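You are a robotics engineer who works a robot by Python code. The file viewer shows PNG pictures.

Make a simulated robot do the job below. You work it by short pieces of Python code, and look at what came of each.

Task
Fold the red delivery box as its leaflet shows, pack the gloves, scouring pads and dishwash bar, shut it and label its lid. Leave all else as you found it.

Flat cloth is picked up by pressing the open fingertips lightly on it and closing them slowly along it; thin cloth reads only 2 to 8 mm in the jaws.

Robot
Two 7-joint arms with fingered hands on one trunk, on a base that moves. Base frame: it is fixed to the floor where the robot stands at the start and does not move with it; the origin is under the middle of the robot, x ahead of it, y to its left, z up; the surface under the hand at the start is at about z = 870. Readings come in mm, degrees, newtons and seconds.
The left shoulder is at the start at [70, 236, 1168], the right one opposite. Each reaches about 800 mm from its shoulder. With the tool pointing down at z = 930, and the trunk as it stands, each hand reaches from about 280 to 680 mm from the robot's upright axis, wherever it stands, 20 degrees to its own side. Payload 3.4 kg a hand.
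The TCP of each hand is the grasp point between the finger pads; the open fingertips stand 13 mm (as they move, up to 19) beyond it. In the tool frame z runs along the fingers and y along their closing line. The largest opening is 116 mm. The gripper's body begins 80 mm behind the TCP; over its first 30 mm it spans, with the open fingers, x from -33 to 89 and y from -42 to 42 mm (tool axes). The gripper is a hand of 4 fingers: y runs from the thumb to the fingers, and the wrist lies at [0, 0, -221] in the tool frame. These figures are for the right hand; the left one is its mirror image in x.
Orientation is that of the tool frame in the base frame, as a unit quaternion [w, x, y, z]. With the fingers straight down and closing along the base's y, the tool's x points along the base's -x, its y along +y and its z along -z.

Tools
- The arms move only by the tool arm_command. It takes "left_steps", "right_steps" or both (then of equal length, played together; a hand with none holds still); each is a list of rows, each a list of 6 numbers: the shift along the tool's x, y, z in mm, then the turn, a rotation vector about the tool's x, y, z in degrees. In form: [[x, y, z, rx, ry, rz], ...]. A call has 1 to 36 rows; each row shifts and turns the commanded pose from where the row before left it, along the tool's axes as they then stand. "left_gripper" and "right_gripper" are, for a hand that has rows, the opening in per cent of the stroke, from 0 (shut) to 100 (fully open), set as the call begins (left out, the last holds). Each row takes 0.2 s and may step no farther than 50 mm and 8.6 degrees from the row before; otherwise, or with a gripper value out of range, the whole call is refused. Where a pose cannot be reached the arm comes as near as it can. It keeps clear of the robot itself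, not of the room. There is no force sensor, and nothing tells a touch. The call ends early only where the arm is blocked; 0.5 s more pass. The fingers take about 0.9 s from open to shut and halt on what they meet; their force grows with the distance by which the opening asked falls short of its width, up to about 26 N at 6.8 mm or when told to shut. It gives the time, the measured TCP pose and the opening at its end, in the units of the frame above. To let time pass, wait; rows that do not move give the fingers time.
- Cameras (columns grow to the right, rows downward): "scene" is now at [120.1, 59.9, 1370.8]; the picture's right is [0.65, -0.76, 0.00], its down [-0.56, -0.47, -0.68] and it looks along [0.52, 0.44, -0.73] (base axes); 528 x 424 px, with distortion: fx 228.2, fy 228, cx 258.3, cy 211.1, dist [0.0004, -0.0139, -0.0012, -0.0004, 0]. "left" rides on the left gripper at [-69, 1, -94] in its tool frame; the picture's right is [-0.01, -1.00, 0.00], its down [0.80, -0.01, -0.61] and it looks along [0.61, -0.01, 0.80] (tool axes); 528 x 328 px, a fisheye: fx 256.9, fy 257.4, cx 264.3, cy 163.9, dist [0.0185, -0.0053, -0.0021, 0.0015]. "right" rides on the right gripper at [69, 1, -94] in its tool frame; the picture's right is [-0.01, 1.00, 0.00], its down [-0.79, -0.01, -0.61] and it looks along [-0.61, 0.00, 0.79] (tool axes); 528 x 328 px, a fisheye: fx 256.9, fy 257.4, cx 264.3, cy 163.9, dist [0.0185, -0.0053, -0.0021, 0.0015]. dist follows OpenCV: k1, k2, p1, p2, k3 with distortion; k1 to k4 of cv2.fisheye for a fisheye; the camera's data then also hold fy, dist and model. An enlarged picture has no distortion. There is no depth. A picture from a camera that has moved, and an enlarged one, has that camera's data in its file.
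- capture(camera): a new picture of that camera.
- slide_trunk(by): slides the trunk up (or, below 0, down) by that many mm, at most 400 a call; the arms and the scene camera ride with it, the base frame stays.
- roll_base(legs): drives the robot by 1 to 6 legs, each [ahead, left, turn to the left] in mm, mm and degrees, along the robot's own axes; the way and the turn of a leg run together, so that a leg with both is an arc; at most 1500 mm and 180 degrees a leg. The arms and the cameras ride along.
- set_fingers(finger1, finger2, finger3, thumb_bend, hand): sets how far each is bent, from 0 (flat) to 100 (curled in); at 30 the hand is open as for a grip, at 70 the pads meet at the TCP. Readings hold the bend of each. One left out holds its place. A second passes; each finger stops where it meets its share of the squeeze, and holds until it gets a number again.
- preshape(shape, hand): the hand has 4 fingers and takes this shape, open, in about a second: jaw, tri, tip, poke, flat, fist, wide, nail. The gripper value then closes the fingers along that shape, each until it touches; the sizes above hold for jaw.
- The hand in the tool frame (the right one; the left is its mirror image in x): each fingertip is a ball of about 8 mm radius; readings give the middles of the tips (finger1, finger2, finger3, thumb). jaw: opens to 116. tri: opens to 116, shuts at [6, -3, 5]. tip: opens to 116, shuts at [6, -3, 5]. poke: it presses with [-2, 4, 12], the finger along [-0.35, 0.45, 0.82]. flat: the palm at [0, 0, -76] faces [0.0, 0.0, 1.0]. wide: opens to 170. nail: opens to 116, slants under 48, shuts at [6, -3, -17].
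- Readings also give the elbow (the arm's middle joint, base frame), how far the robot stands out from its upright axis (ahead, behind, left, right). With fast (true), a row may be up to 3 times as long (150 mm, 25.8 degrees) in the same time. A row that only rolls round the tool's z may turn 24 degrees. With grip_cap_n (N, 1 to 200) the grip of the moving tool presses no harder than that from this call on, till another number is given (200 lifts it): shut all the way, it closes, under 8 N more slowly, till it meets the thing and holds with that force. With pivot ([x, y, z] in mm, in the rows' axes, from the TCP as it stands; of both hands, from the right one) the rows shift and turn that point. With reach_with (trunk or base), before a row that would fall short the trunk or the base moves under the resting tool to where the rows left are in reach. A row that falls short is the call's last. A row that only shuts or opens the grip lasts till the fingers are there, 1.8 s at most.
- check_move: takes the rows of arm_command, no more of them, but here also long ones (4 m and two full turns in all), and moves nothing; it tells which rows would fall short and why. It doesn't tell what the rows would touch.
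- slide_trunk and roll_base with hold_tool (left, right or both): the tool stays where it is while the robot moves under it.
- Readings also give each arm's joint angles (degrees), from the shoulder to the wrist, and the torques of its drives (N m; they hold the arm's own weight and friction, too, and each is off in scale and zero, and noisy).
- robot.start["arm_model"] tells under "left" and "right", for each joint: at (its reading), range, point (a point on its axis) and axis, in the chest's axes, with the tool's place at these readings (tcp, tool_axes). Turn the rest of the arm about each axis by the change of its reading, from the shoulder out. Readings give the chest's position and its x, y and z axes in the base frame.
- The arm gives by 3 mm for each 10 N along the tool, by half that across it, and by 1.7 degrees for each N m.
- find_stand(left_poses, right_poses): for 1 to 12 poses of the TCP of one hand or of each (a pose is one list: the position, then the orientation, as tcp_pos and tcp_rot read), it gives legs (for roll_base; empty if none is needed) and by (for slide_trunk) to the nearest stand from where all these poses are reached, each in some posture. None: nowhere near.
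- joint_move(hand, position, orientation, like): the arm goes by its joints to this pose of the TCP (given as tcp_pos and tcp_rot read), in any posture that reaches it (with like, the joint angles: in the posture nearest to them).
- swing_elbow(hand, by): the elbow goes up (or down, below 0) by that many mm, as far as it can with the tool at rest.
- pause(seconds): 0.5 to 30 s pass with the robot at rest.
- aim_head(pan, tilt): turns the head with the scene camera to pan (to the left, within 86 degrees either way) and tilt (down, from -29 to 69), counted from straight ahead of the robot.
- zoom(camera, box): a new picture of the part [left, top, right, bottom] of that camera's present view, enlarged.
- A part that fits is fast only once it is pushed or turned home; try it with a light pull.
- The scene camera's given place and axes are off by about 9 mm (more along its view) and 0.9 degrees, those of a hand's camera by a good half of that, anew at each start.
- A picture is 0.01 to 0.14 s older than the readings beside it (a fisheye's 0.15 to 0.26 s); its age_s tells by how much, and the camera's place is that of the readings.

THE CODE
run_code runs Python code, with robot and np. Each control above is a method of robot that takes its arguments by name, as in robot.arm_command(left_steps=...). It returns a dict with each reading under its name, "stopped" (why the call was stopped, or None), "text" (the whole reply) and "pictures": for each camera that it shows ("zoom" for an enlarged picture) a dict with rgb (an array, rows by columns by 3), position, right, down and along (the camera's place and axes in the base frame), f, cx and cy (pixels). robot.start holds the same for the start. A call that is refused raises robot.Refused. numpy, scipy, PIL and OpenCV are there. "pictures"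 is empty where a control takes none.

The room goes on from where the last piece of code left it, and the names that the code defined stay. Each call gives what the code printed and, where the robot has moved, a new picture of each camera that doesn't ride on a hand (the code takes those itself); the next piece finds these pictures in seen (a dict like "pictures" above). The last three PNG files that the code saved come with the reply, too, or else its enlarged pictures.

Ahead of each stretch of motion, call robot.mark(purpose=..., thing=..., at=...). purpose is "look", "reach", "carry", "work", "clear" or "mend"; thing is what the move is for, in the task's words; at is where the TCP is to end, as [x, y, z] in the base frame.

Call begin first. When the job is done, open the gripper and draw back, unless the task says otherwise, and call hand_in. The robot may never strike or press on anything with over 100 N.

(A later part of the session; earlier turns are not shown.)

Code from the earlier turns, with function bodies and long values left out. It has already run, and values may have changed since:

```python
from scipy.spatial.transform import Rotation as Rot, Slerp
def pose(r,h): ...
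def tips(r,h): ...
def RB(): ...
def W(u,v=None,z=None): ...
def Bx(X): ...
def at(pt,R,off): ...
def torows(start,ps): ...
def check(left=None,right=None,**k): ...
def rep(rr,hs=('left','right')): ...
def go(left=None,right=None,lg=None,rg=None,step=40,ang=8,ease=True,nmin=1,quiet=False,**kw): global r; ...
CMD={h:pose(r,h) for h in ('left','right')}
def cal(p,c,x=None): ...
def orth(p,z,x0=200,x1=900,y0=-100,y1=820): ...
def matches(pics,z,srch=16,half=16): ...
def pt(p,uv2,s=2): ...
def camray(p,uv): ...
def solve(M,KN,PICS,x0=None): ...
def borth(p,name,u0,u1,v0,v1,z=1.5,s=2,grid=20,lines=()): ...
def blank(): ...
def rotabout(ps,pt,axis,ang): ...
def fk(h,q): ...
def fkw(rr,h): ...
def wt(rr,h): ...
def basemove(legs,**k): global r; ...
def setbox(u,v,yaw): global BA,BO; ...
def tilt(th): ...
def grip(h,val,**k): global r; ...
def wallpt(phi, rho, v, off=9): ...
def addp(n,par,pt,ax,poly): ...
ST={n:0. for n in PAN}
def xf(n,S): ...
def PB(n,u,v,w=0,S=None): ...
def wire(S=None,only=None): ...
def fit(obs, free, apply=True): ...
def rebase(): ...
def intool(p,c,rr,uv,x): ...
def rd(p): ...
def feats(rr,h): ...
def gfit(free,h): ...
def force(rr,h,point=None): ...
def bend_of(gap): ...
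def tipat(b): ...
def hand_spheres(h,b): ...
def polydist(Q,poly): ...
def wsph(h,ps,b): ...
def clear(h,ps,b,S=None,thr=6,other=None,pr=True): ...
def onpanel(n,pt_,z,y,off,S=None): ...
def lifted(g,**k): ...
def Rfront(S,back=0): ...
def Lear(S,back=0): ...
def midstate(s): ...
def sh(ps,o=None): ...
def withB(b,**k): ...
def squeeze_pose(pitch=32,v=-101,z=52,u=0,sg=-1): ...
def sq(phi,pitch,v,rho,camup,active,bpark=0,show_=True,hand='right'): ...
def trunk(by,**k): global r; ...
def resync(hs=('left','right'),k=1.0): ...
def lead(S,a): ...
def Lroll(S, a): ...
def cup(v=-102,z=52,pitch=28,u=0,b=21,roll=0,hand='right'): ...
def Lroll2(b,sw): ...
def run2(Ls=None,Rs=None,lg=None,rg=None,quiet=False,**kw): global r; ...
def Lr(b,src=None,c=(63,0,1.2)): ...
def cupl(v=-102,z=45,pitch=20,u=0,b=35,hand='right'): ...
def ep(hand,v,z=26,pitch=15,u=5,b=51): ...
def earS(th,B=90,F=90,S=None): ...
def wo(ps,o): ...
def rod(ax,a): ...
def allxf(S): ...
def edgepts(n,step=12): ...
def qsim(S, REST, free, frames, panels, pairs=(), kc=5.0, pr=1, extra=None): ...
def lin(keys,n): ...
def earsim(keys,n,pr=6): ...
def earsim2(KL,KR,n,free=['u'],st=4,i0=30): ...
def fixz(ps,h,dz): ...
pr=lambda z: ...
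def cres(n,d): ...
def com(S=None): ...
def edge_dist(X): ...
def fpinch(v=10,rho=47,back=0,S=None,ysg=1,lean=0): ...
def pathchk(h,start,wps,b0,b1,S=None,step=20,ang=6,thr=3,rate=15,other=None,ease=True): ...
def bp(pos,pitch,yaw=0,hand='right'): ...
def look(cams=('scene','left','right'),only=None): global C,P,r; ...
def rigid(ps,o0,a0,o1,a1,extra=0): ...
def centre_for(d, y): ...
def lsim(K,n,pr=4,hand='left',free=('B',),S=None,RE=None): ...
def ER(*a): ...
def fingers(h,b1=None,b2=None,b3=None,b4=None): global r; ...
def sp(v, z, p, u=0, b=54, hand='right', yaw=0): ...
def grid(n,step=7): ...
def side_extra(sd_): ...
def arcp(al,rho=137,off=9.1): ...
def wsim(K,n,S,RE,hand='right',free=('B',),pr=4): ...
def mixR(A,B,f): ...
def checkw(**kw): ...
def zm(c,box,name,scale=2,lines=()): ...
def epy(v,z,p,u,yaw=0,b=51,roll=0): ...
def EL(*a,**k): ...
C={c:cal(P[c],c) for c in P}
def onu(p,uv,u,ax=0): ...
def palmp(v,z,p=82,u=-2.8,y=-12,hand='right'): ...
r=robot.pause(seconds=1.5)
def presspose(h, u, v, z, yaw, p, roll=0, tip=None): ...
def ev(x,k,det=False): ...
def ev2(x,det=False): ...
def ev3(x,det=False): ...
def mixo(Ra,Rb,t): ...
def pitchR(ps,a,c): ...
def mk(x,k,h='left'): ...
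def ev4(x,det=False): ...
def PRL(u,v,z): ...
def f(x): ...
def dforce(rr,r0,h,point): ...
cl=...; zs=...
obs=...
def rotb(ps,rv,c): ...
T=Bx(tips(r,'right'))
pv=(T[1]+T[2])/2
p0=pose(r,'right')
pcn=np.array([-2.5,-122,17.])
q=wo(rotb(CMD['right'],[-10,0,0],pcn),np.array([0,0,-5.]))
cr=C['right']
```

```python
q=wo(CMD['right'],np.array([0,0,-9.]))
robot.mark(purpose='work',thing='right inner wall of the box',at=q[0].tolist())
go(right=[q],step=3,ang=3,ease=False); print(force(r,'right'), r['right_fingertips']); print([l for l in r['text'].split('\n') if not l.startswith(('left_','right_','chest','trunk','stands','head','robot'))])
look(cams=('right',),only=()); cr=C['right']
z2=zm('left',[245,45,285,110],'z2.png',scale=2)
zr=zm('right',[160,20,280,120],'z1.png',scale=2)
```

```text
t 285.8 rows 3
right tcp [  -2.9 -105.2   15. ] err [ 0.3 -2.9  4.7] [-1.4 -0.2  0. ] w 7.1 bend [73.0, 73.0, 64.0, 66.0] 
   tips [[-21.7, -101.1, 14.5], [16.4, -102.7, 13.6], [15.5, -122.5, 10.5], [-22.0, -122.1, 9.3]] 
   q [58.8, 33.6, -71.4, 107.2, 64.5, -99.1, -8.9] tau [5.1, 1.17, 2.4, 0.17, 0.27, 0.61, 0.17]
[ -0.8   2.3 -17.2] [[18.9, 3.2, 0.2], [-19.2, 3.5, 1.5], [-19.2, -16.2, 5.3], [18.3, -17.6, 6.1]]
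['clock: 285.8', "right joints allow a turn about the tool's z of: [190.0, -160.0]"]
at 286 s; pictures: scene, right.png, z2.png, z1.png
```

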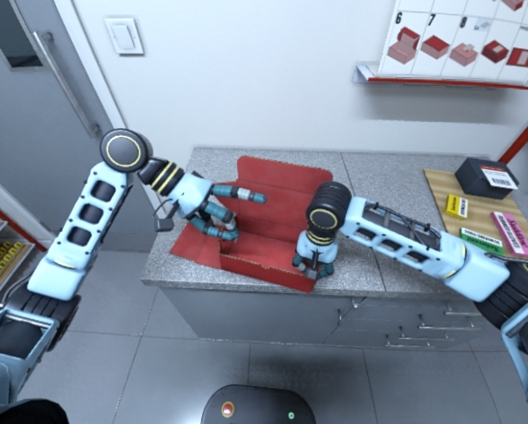

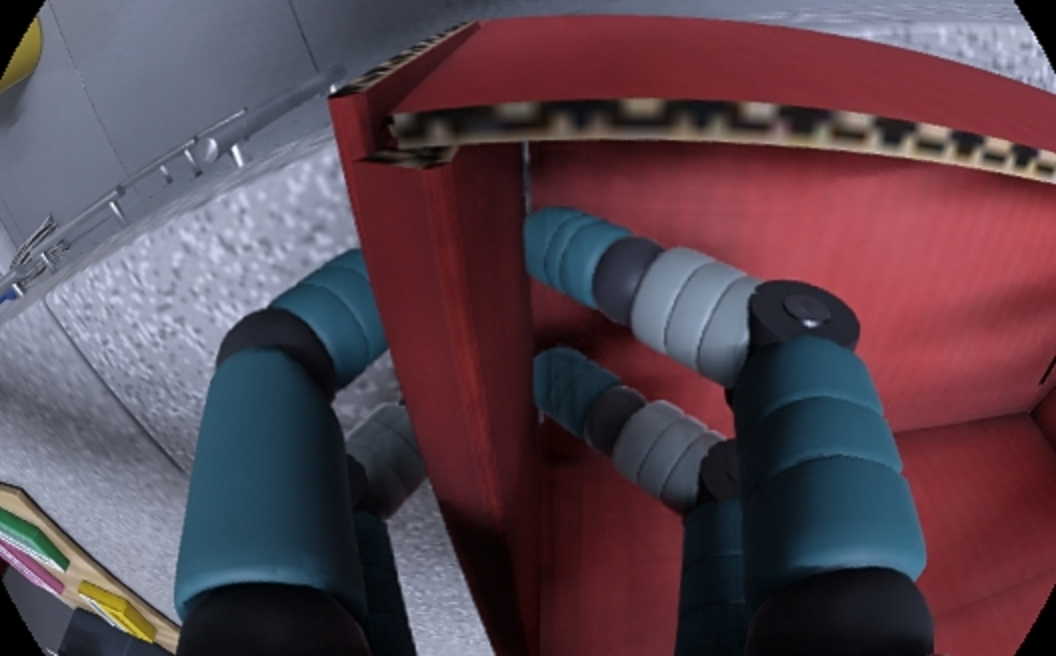

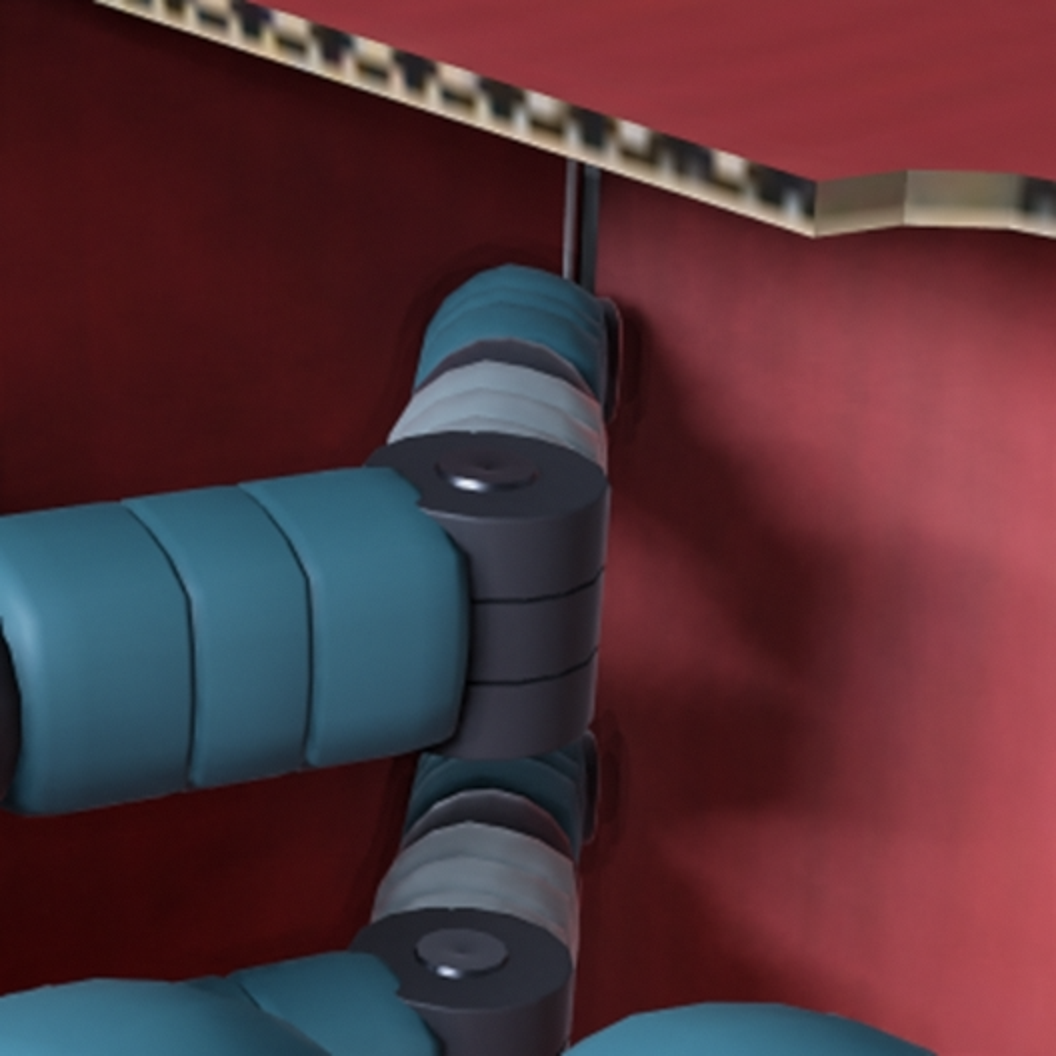

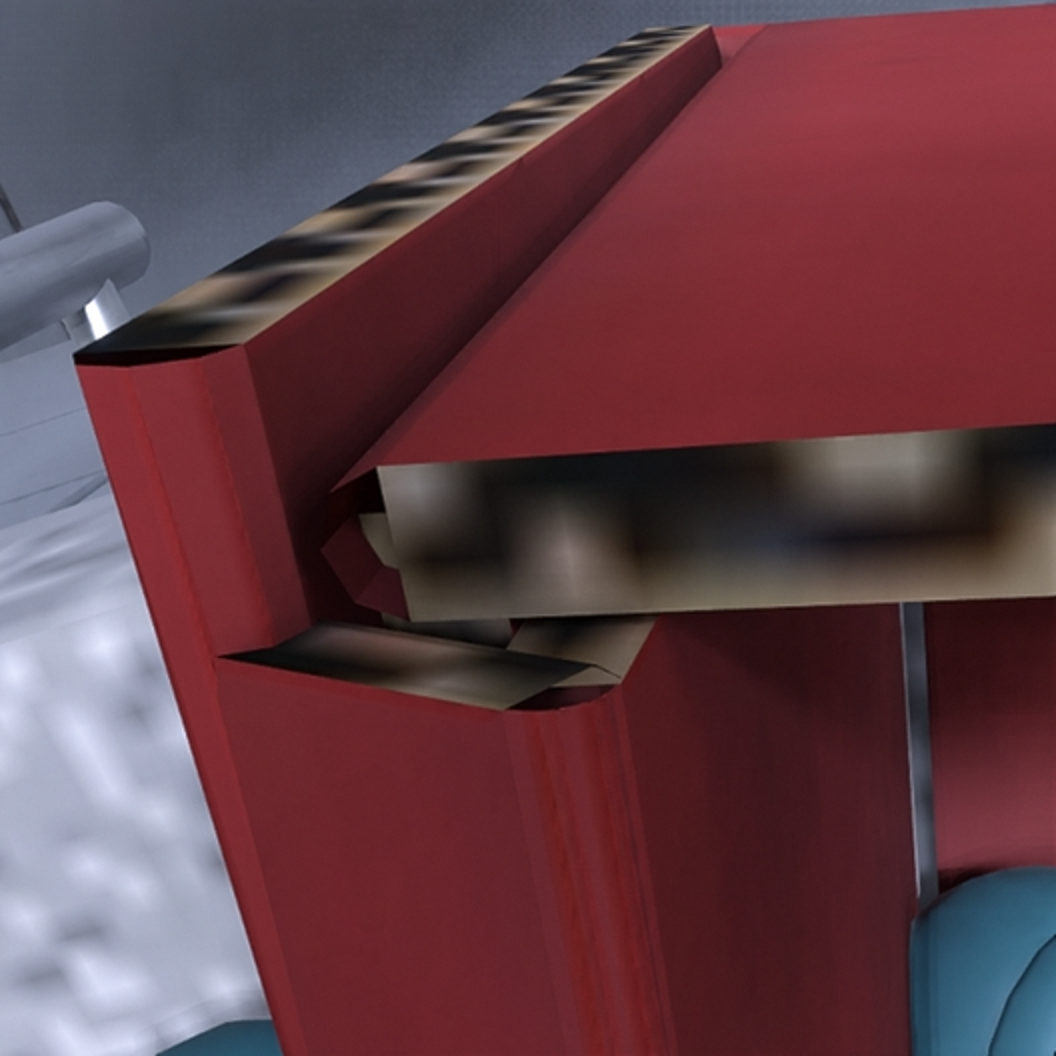

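```python
q=wo(CMD['right'],RB()@np.array([0,-1.5,5.5]))
robot.mark(purpose='work',thing='top of the right side wall',at=q[0].tolist())
go(right=[q],step=6,ease=False,quiet=True)
fingers('right',0,None,None,0); print(force(r,'right'), r['right_fingertips'])
look(cams=('scene','right'),only=()); cr=C['right']
z2=zm('left',[245,45,285,110],'z2.png',scale=2)
```

```text
t 287.7 None
right tcp [  -3.4 -105.5   17.7] err [-0.2 -1.6  1.9] [-0.9  0.3  0.3] w 109.5 bend [56.0, 72.0, 64.0, 0.0] 
   tips [[-21.5, -75.7, 11.1], [16.3, -101.5, 15.7], [14.8, -122.2, 12.5], [-27.1, -199.7, 33.2]] 
   q [58.7, 34.0, -70.9, 107.5, 65.3, -99.0, -9.3] tau [7.91, 2.03, 5.25, 1.07, -0.23, 0.27, 0.22]
[ 0.9  0.7 -8.5] [[19.4, 29.1, 5.8], [-19.5, 4.9, 2.0], [-18.9, -15.8, 5.6], [19.4, -95.5, -13.3]]
at 288 s; pictures: scene, scene.png, right.png, z2.png
```

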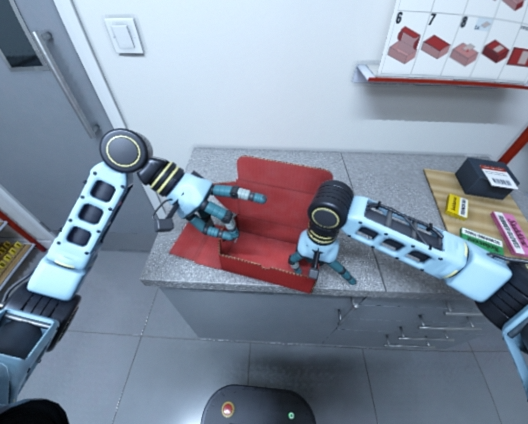

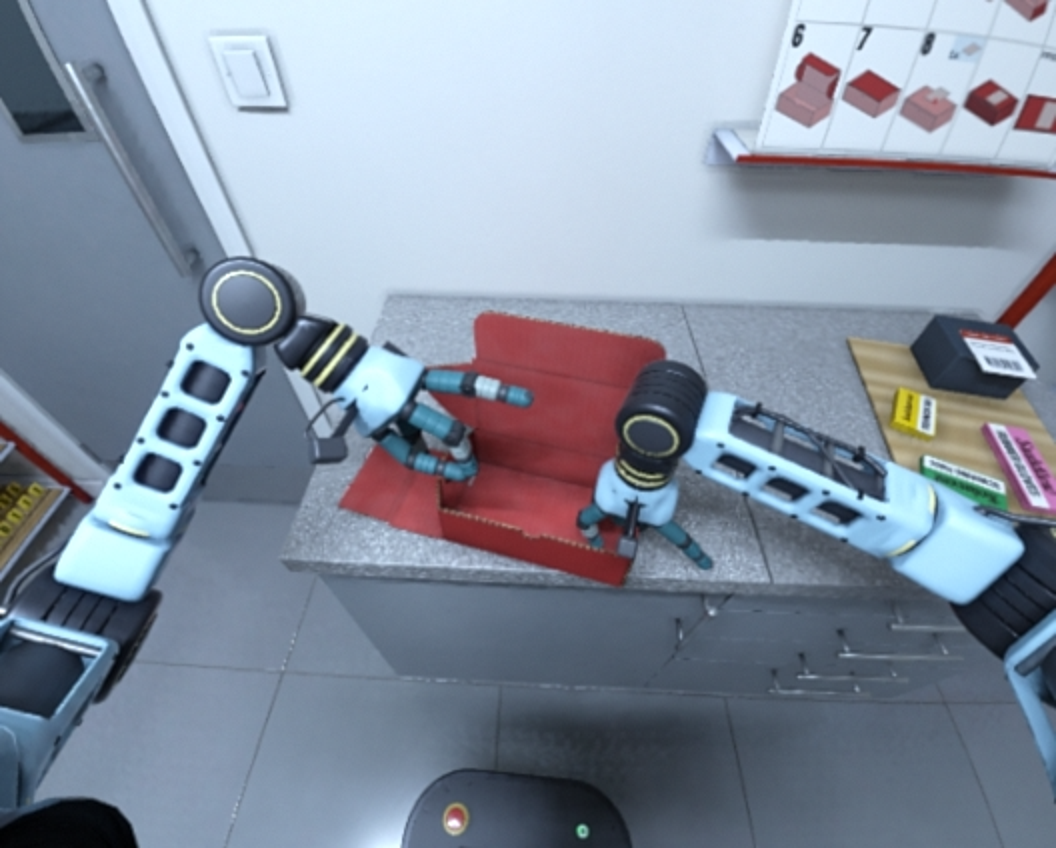

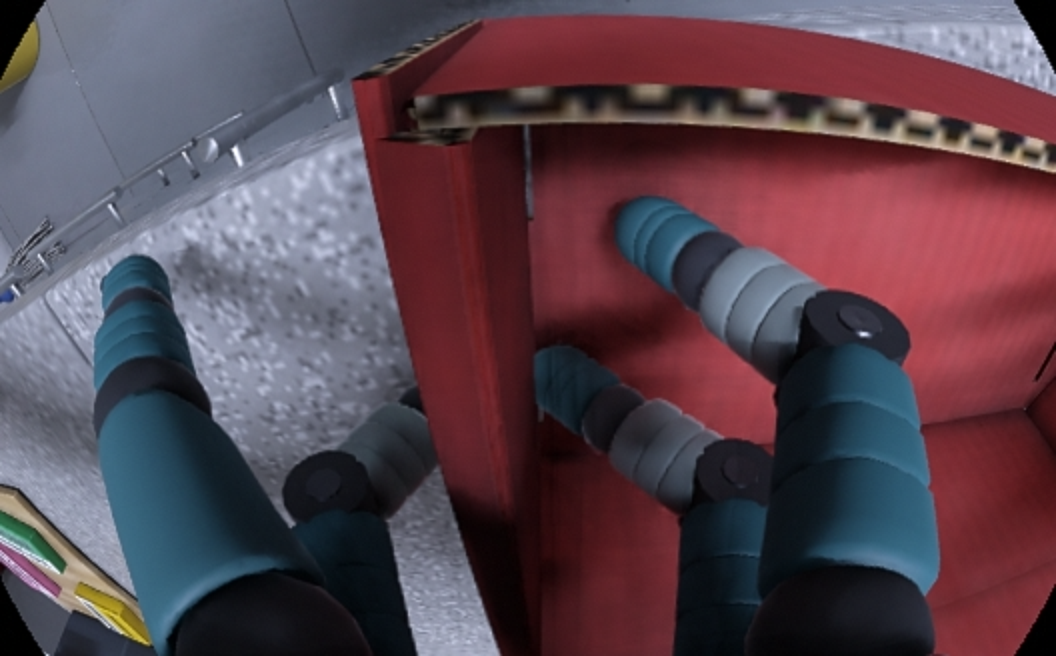

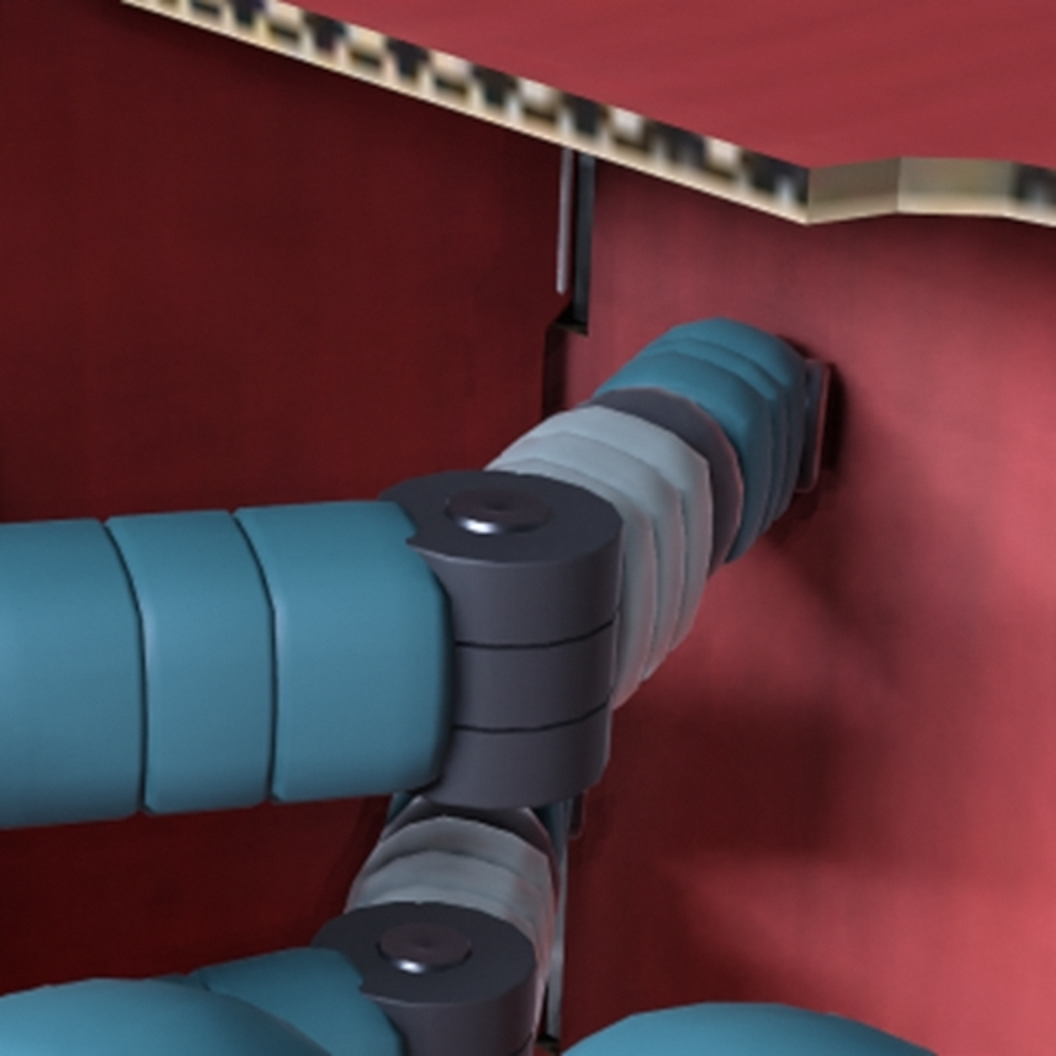

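```python
q=wo(CMD['right'],RB()@np.array([0,0,3.5]))
go(right=[q],step=6,ease=False)
if r['right_bend'][0]>12: fingers('right',0)
print(force(r,'right'), r['right_fingertips'])
look(cams=('right',),only=()); cr=C['right']
T=Bx(tips(r,'right')); pv=(T[1]+T[2])/2; print('pivot',pv); p0=pose(r,'right')
print('inner crease',onu(cr,(465,143),78.3,2).round(1))
for th in (18,21,24):
    q=rotb(p0,[0,-th,0],pv)
    print(th,(RB().T@q[1][:,2]).round(2),'edge',[Bx(q[0]+q[1]@np.array(x,float)).round(1).tolist() for x in ((28,-7,-83),(25,-7,-76),(12,-7,-76),(19,29,-79),(19,96,-14))])
```

```text
t 288.5 rows 1
right tcp [  -3.4 -105.6   18.1] err [-0.2 -1.7 -1.2] [-1.   0.5  0.1] w 126.2 bend [45.0, 72.0, 65.0, 0.0] 
   tips [[-19.9, -59.8, 11.3], [15.1, -101.2, 16.5], [15.7, -121.4, 12.8], [-27.2, -199.7, 33.9]] 
   q [58.8, 34.0, -70.9, 107.7, 65.3, -99.2, -9.0] tau [11.04, 0.89, 7.24, 1.97, -0.13, -0.01, 0.17]
t 289.6 None
right tcp [  -3.4 -105.4   18.1] err [-0.2 -1.5 -1.2] [-1.1  0.2  0.1] w 158.5 bend [16.0, 72.0, 64.0, 0.0] 
   tips [[-18.6, -25.6, 20.2], [16.0, -101.1, 17.3], [15.3, -121.6, 12.4], [-27.3, -199.5, 33.9]] 
   q [58.8, 33.9, -71.0, 107.7, 65.2, -99.3, -8.8] tau [11.15, 1.3, 7.41, 1.98, -0.08, 0.06, 0.14]
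[0.1 0.1 0.2] [[18.9, 78.9, -4.4], [-19.2, 5.2, 0.8], [-19.4, -15.2, 6.2], [19.4, -95.5, -13.3]]
pivot [  15.63168766 -111.37114152   14.85285717]
inner crease [ -59.3 -105.2   78.3]
18 [ 0.31 -0.03 -0.95] edge [[-56.4, -108.7, 82.1], [-51.4, -109.1, 76.4], [-39.1, -109.7, 80.5], [-44.7, -73.3, 80.7], [-20.8, -8.2, 18.2]]
21 [ 0.36 -0.03 -0.93] edge [[-59.8, -108.7, 78.3], [-54.5, -109.1, 72.8], [-42.4, -109.7, 77.6], [-48.1, -73.3, 77.5], [-20.9, -8.2, 16.3]]
24 [ 0.41 -0.03 -0.91] edge [[-63.1, -108.7, 74.2], [-57.5, -109.1, 69.1], [-45.6, -109.7, 74.4], [-51.3, -73.3, 74.1], [-21.0, -8.2, 14.4]]
at 290 s; pictures: scene, right.png
```

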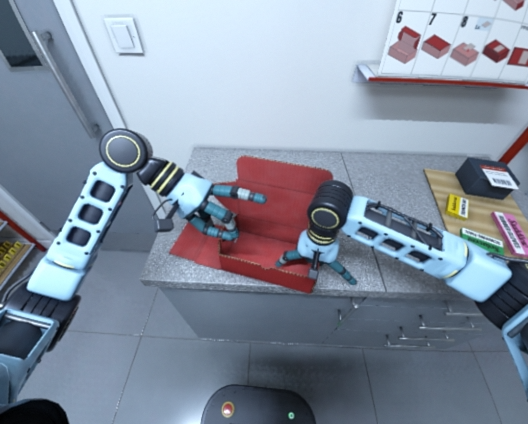

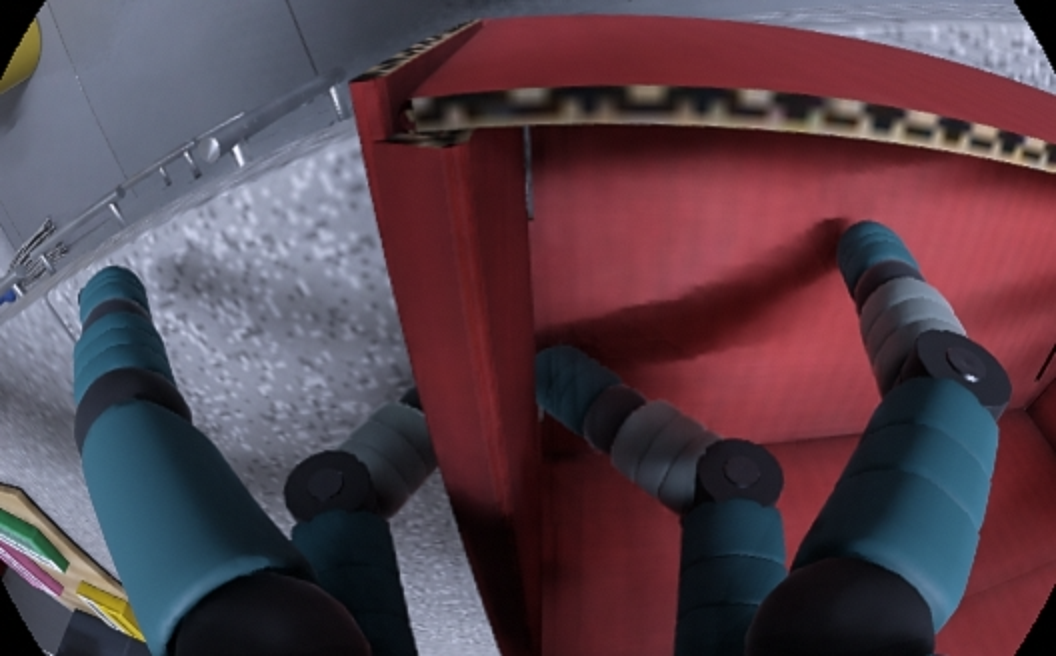

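```python
cR0=CMD['right']; pvc=pv-np.array([-0.2,-1.5,-1.2])
wp=[wo(rotb(cR0,[0,-a,0],pvc),np.array([0,0,-1.0*min(1,a/10)])) for a in (5,10,15,18,20)]
robot.mark(purpose='work',thing='top of the right side wall',at=wp[-1][0].tolist())
run2(Rs=wp); print(force(r,'right',[25,-7,-80]), r['right_fingertips'])
look(cams=('left','right'),only=()); cr=C['right']
z2=zm('left',[190,15,290,115],'z2.png',scale=2)
```

```text
t 291.2 rows 5
right tcp [  -4.  -104.9   10.4] err [-0.8 -1.1 -1.1] [-0.7  0.4 -0. ] w 163.8 bend [11.0, 72.0, 65.0, 0.0] 
   tips [[-19.7, -19.5, 9.1], [15.4, -101.1, 15.4], [15.6, -121.1, 11.3], [-31.5, -199.2, 16.6]] 
   q [57.0, 37.2, -78.7, 121.6, 42.6, -96.6, 1.9] tau [8.65, 0.85, 5.79, 2.0, -0.02, 0.02, 0.16]
[-1.7 -0.1 -2.9] [[19.1, 84.5, -6.0], [-19.7, 4.8, 1.9], [-19.4, -15.2, 6.2], [19.4, -95.5, -13.3]]
at 291 s; pictures: scene, left.png, right.png, z2.png
```

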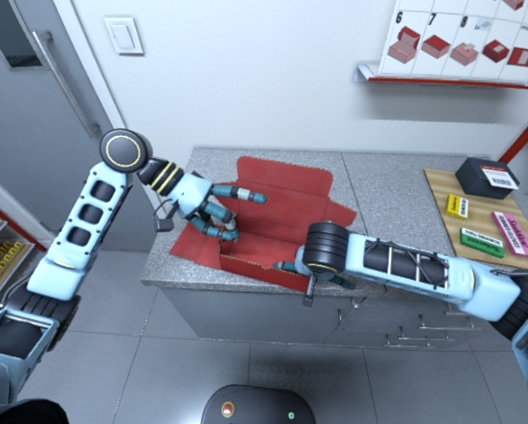

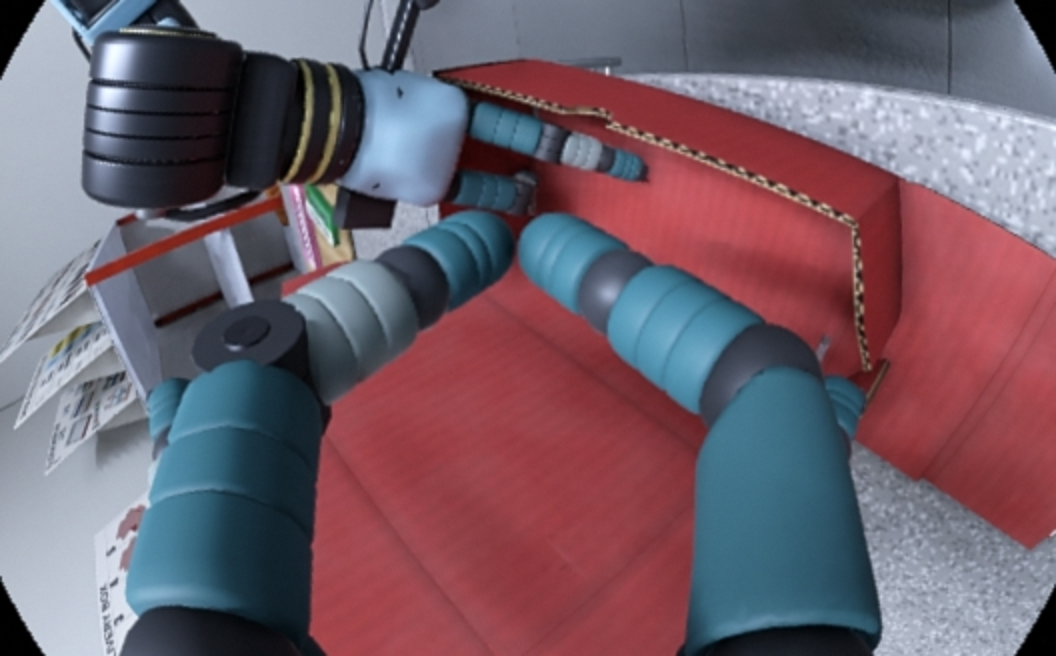

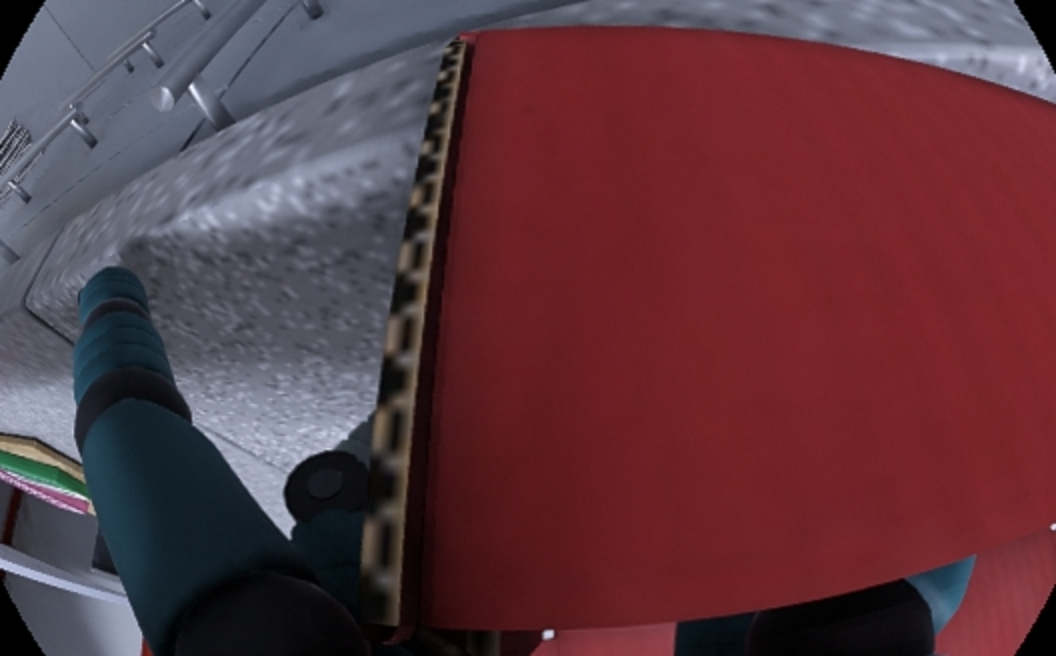

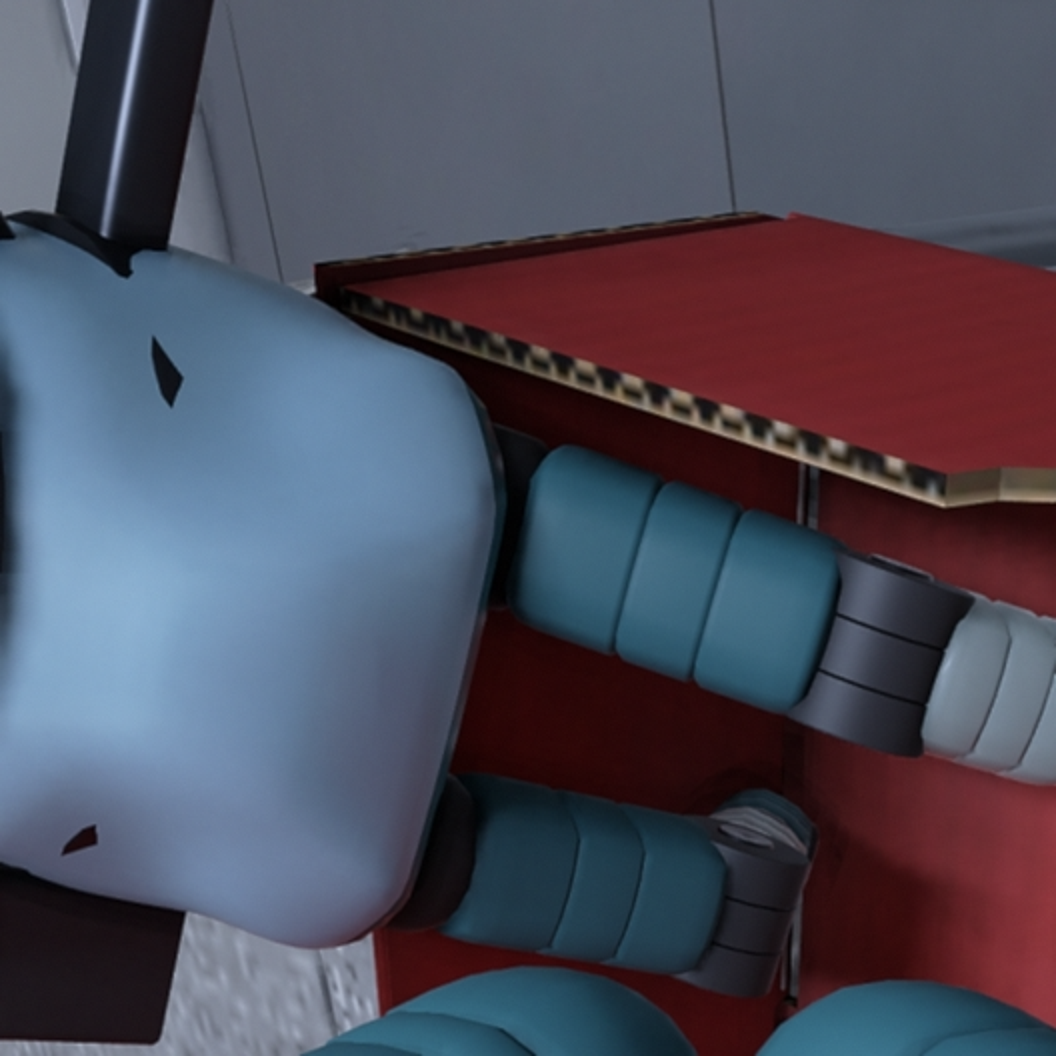

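```python
wp=[wo(rotb(cR0,[0,-a,0],pvc),np.array([0,0,-1.0])) for a in (22,24)]
robot.mark(purpose='work',thing='top of the right side wall',at=wp[-1][0].tolist())
run2(Rs=wp); print(force(r,'right',[25,-7,-80]), r['right_fingertips']); print([l for l in r['text'].split('\n') if not l.startswith(('left_','right_','chest','trunk','stands','head','robot'))])
z1=zm('right',[170,280,290,327],'z1.png',scale=2)
z2=zm('left',[245,45,285,110],'z2.png',scale=2)
z3=zm('left',[195,15,255,75],'z3.png',scale=2)
```

```text
t 292.3 rows 2
right tcp [  -4.7 -105.1   10.3] err [-1.7 -1.3  0.1] [-0.9  0.5 -0.2] w 171.6 bend [1.0, 72.0, 64.0, 0.0] 
   tips [[-21.5, -12.4, 12.7], [14.3, -101.3, 16.5], [14.8, -121.3, 12.6], [-32.8, -199.2, 14.9]] 
   q [56.6, 37.1, -80.7, 123.1, 37.6, -96.9, 3.9] tau [8.39, 1.19, 6.04, 1.84, -0.23, -0.02, 0.13]
[-0.5 -0.4 -2.8] [[18.7, 91.7, -11.3], [-19.7, 4.8, 1.9], [-19.4, -15.2, 6.2], [19.4, -95.5, -13.3]]
['clock: 292.3', "right joints allow a turn about the tool's z of: [230.0, -210.0]"]
at 292 s; pictures: scene, z1.png, z2.png, z3.png
```

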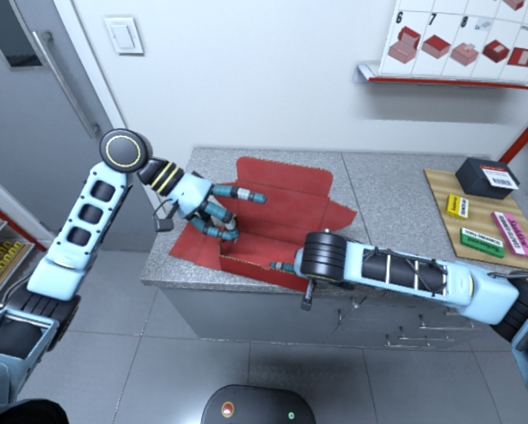

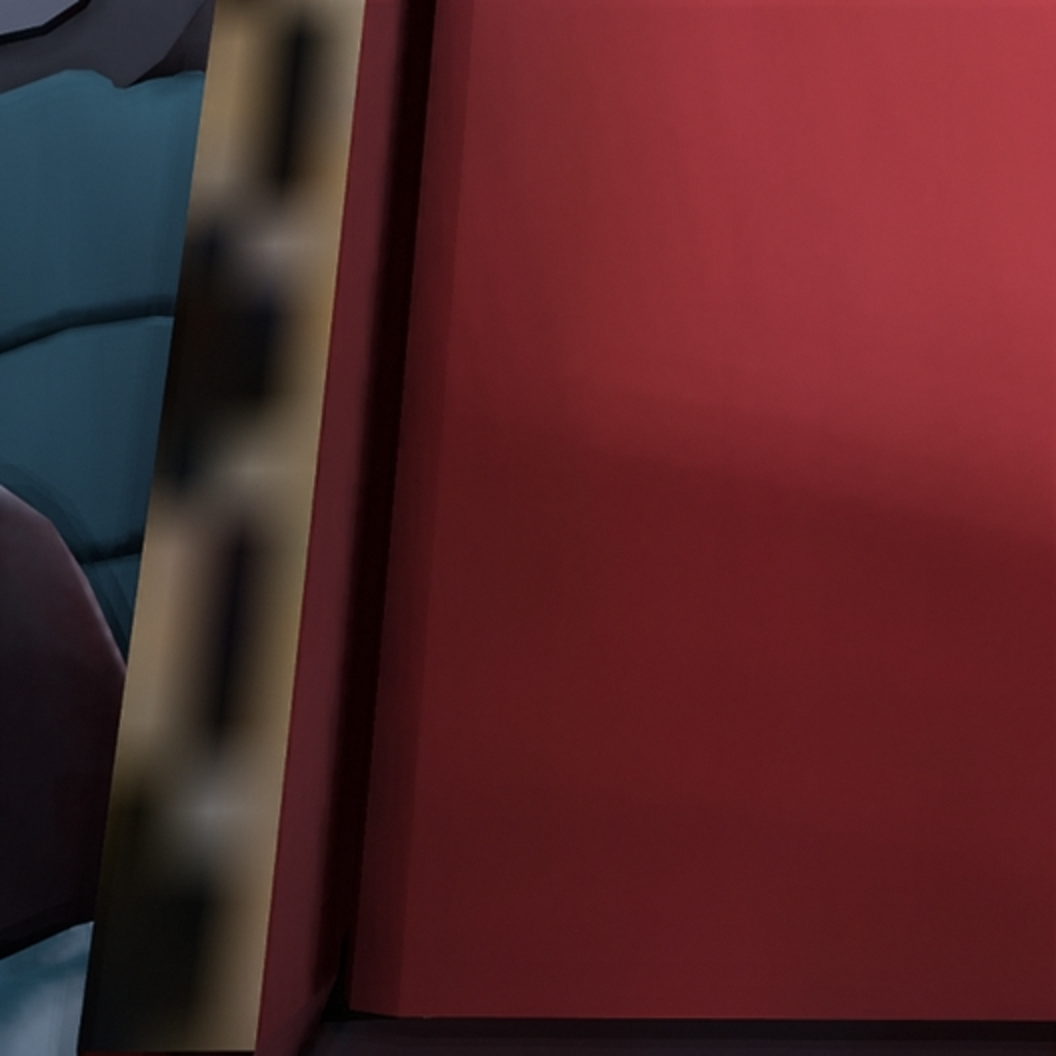

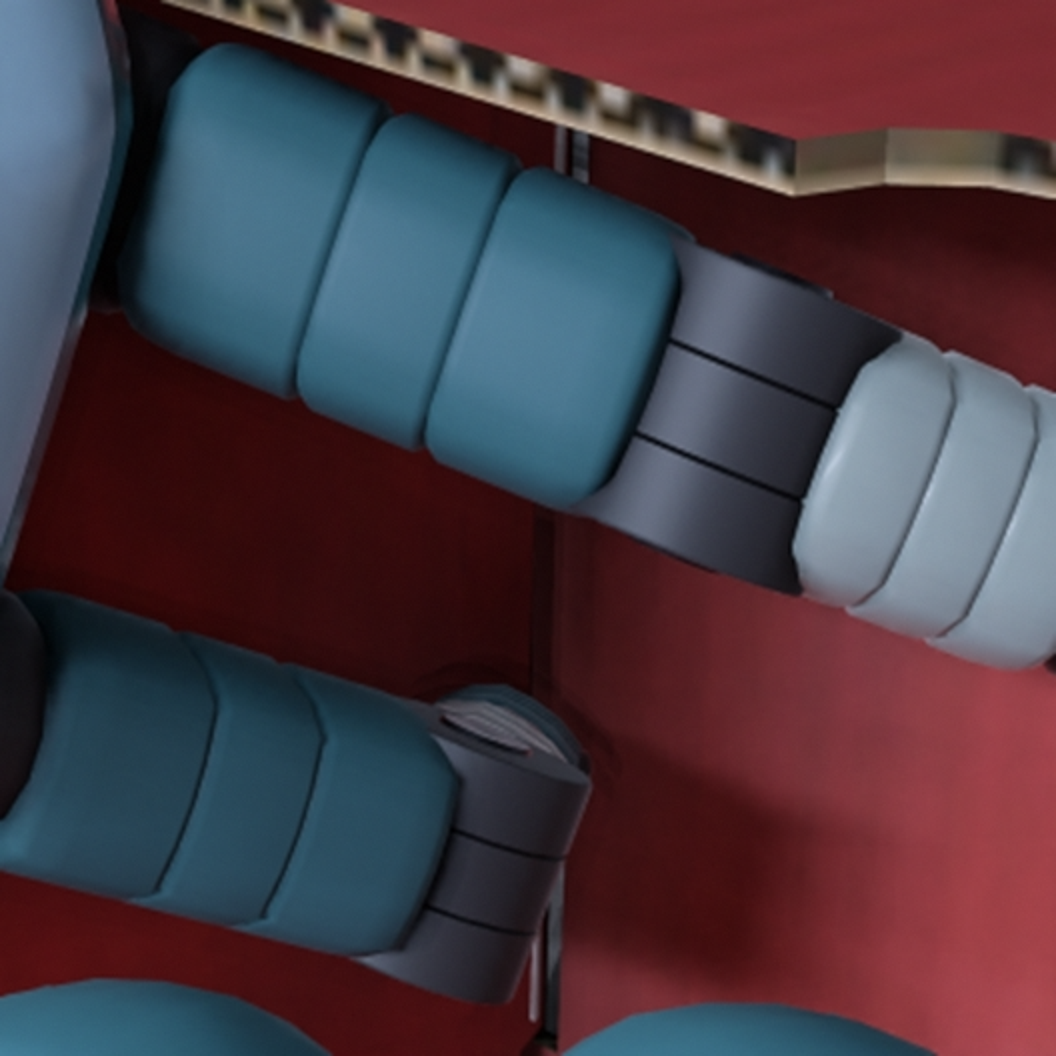

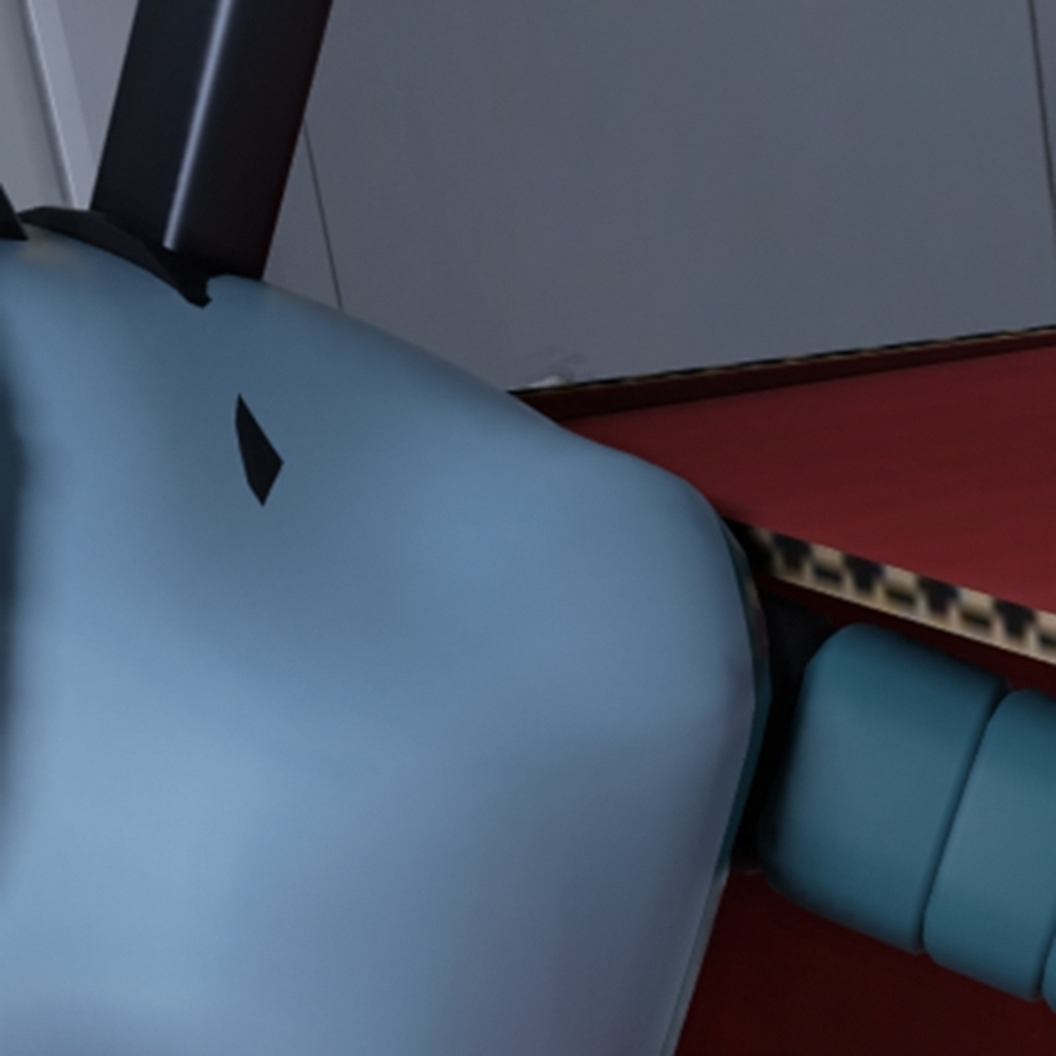

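```python
wp=[wo(rotb(cR0,[0,-a,0],pvc),np.array([0,0,-d])) for a,d in ((25,2.7),(26,4.4),(27,6))]
robot.mark(purpose='work',thing='top of the right side wall',at=wp[-1][0].tolist())
run2(Rs=wp); print(force(r,'right',[25,-7,-80]), r['right_fingertips']); print([l for l in r['text'].split('\n') if not l.startswith(('left_','right_','chest','trunk','stands','head','robot'))])
z2=zm('left',[245,45,285,110],'z2.png',scale=2)
z3=zm('left',[195,15,255,75],'z3.png',scale=2)
look(cams=('right',),only=())
```

```text
t 293.4 rows 3
right tcp [  -3.1 -104.3    8.4] err [-0.5 -0.5  4.1] [-0.9  1.4 -0.3] w 171.5 bend [1.0, 72.0, 65.0, 0.0] 
   tips [[-20.5, -11.7, 9.8], [15.6, -100.5, 15.3], [15.5, -121.2, 11.9], [-31.4, -198.5, 12.1]] 
   q [56.3, 37.0, -81.8, 123.6, 34.8, -96.8, 4.9] tau [3.1, 3.04, 1.71, 0.39, 0.92, -0.01, 0.05]
[ -4.1  -2.1 -17.2] [[19.3, 91.6, -11.2], [-19.7, 4.8, 1.9], [-19.0, -15.9, 5.4], [19.4, -95.5, -13.3]]
['clock: 293.4', "right joints allow a turn about the tool's z of: [230.0, -220.0]"]
at 293 s; pictures: scene, z2.png, z3.png, right.png
```

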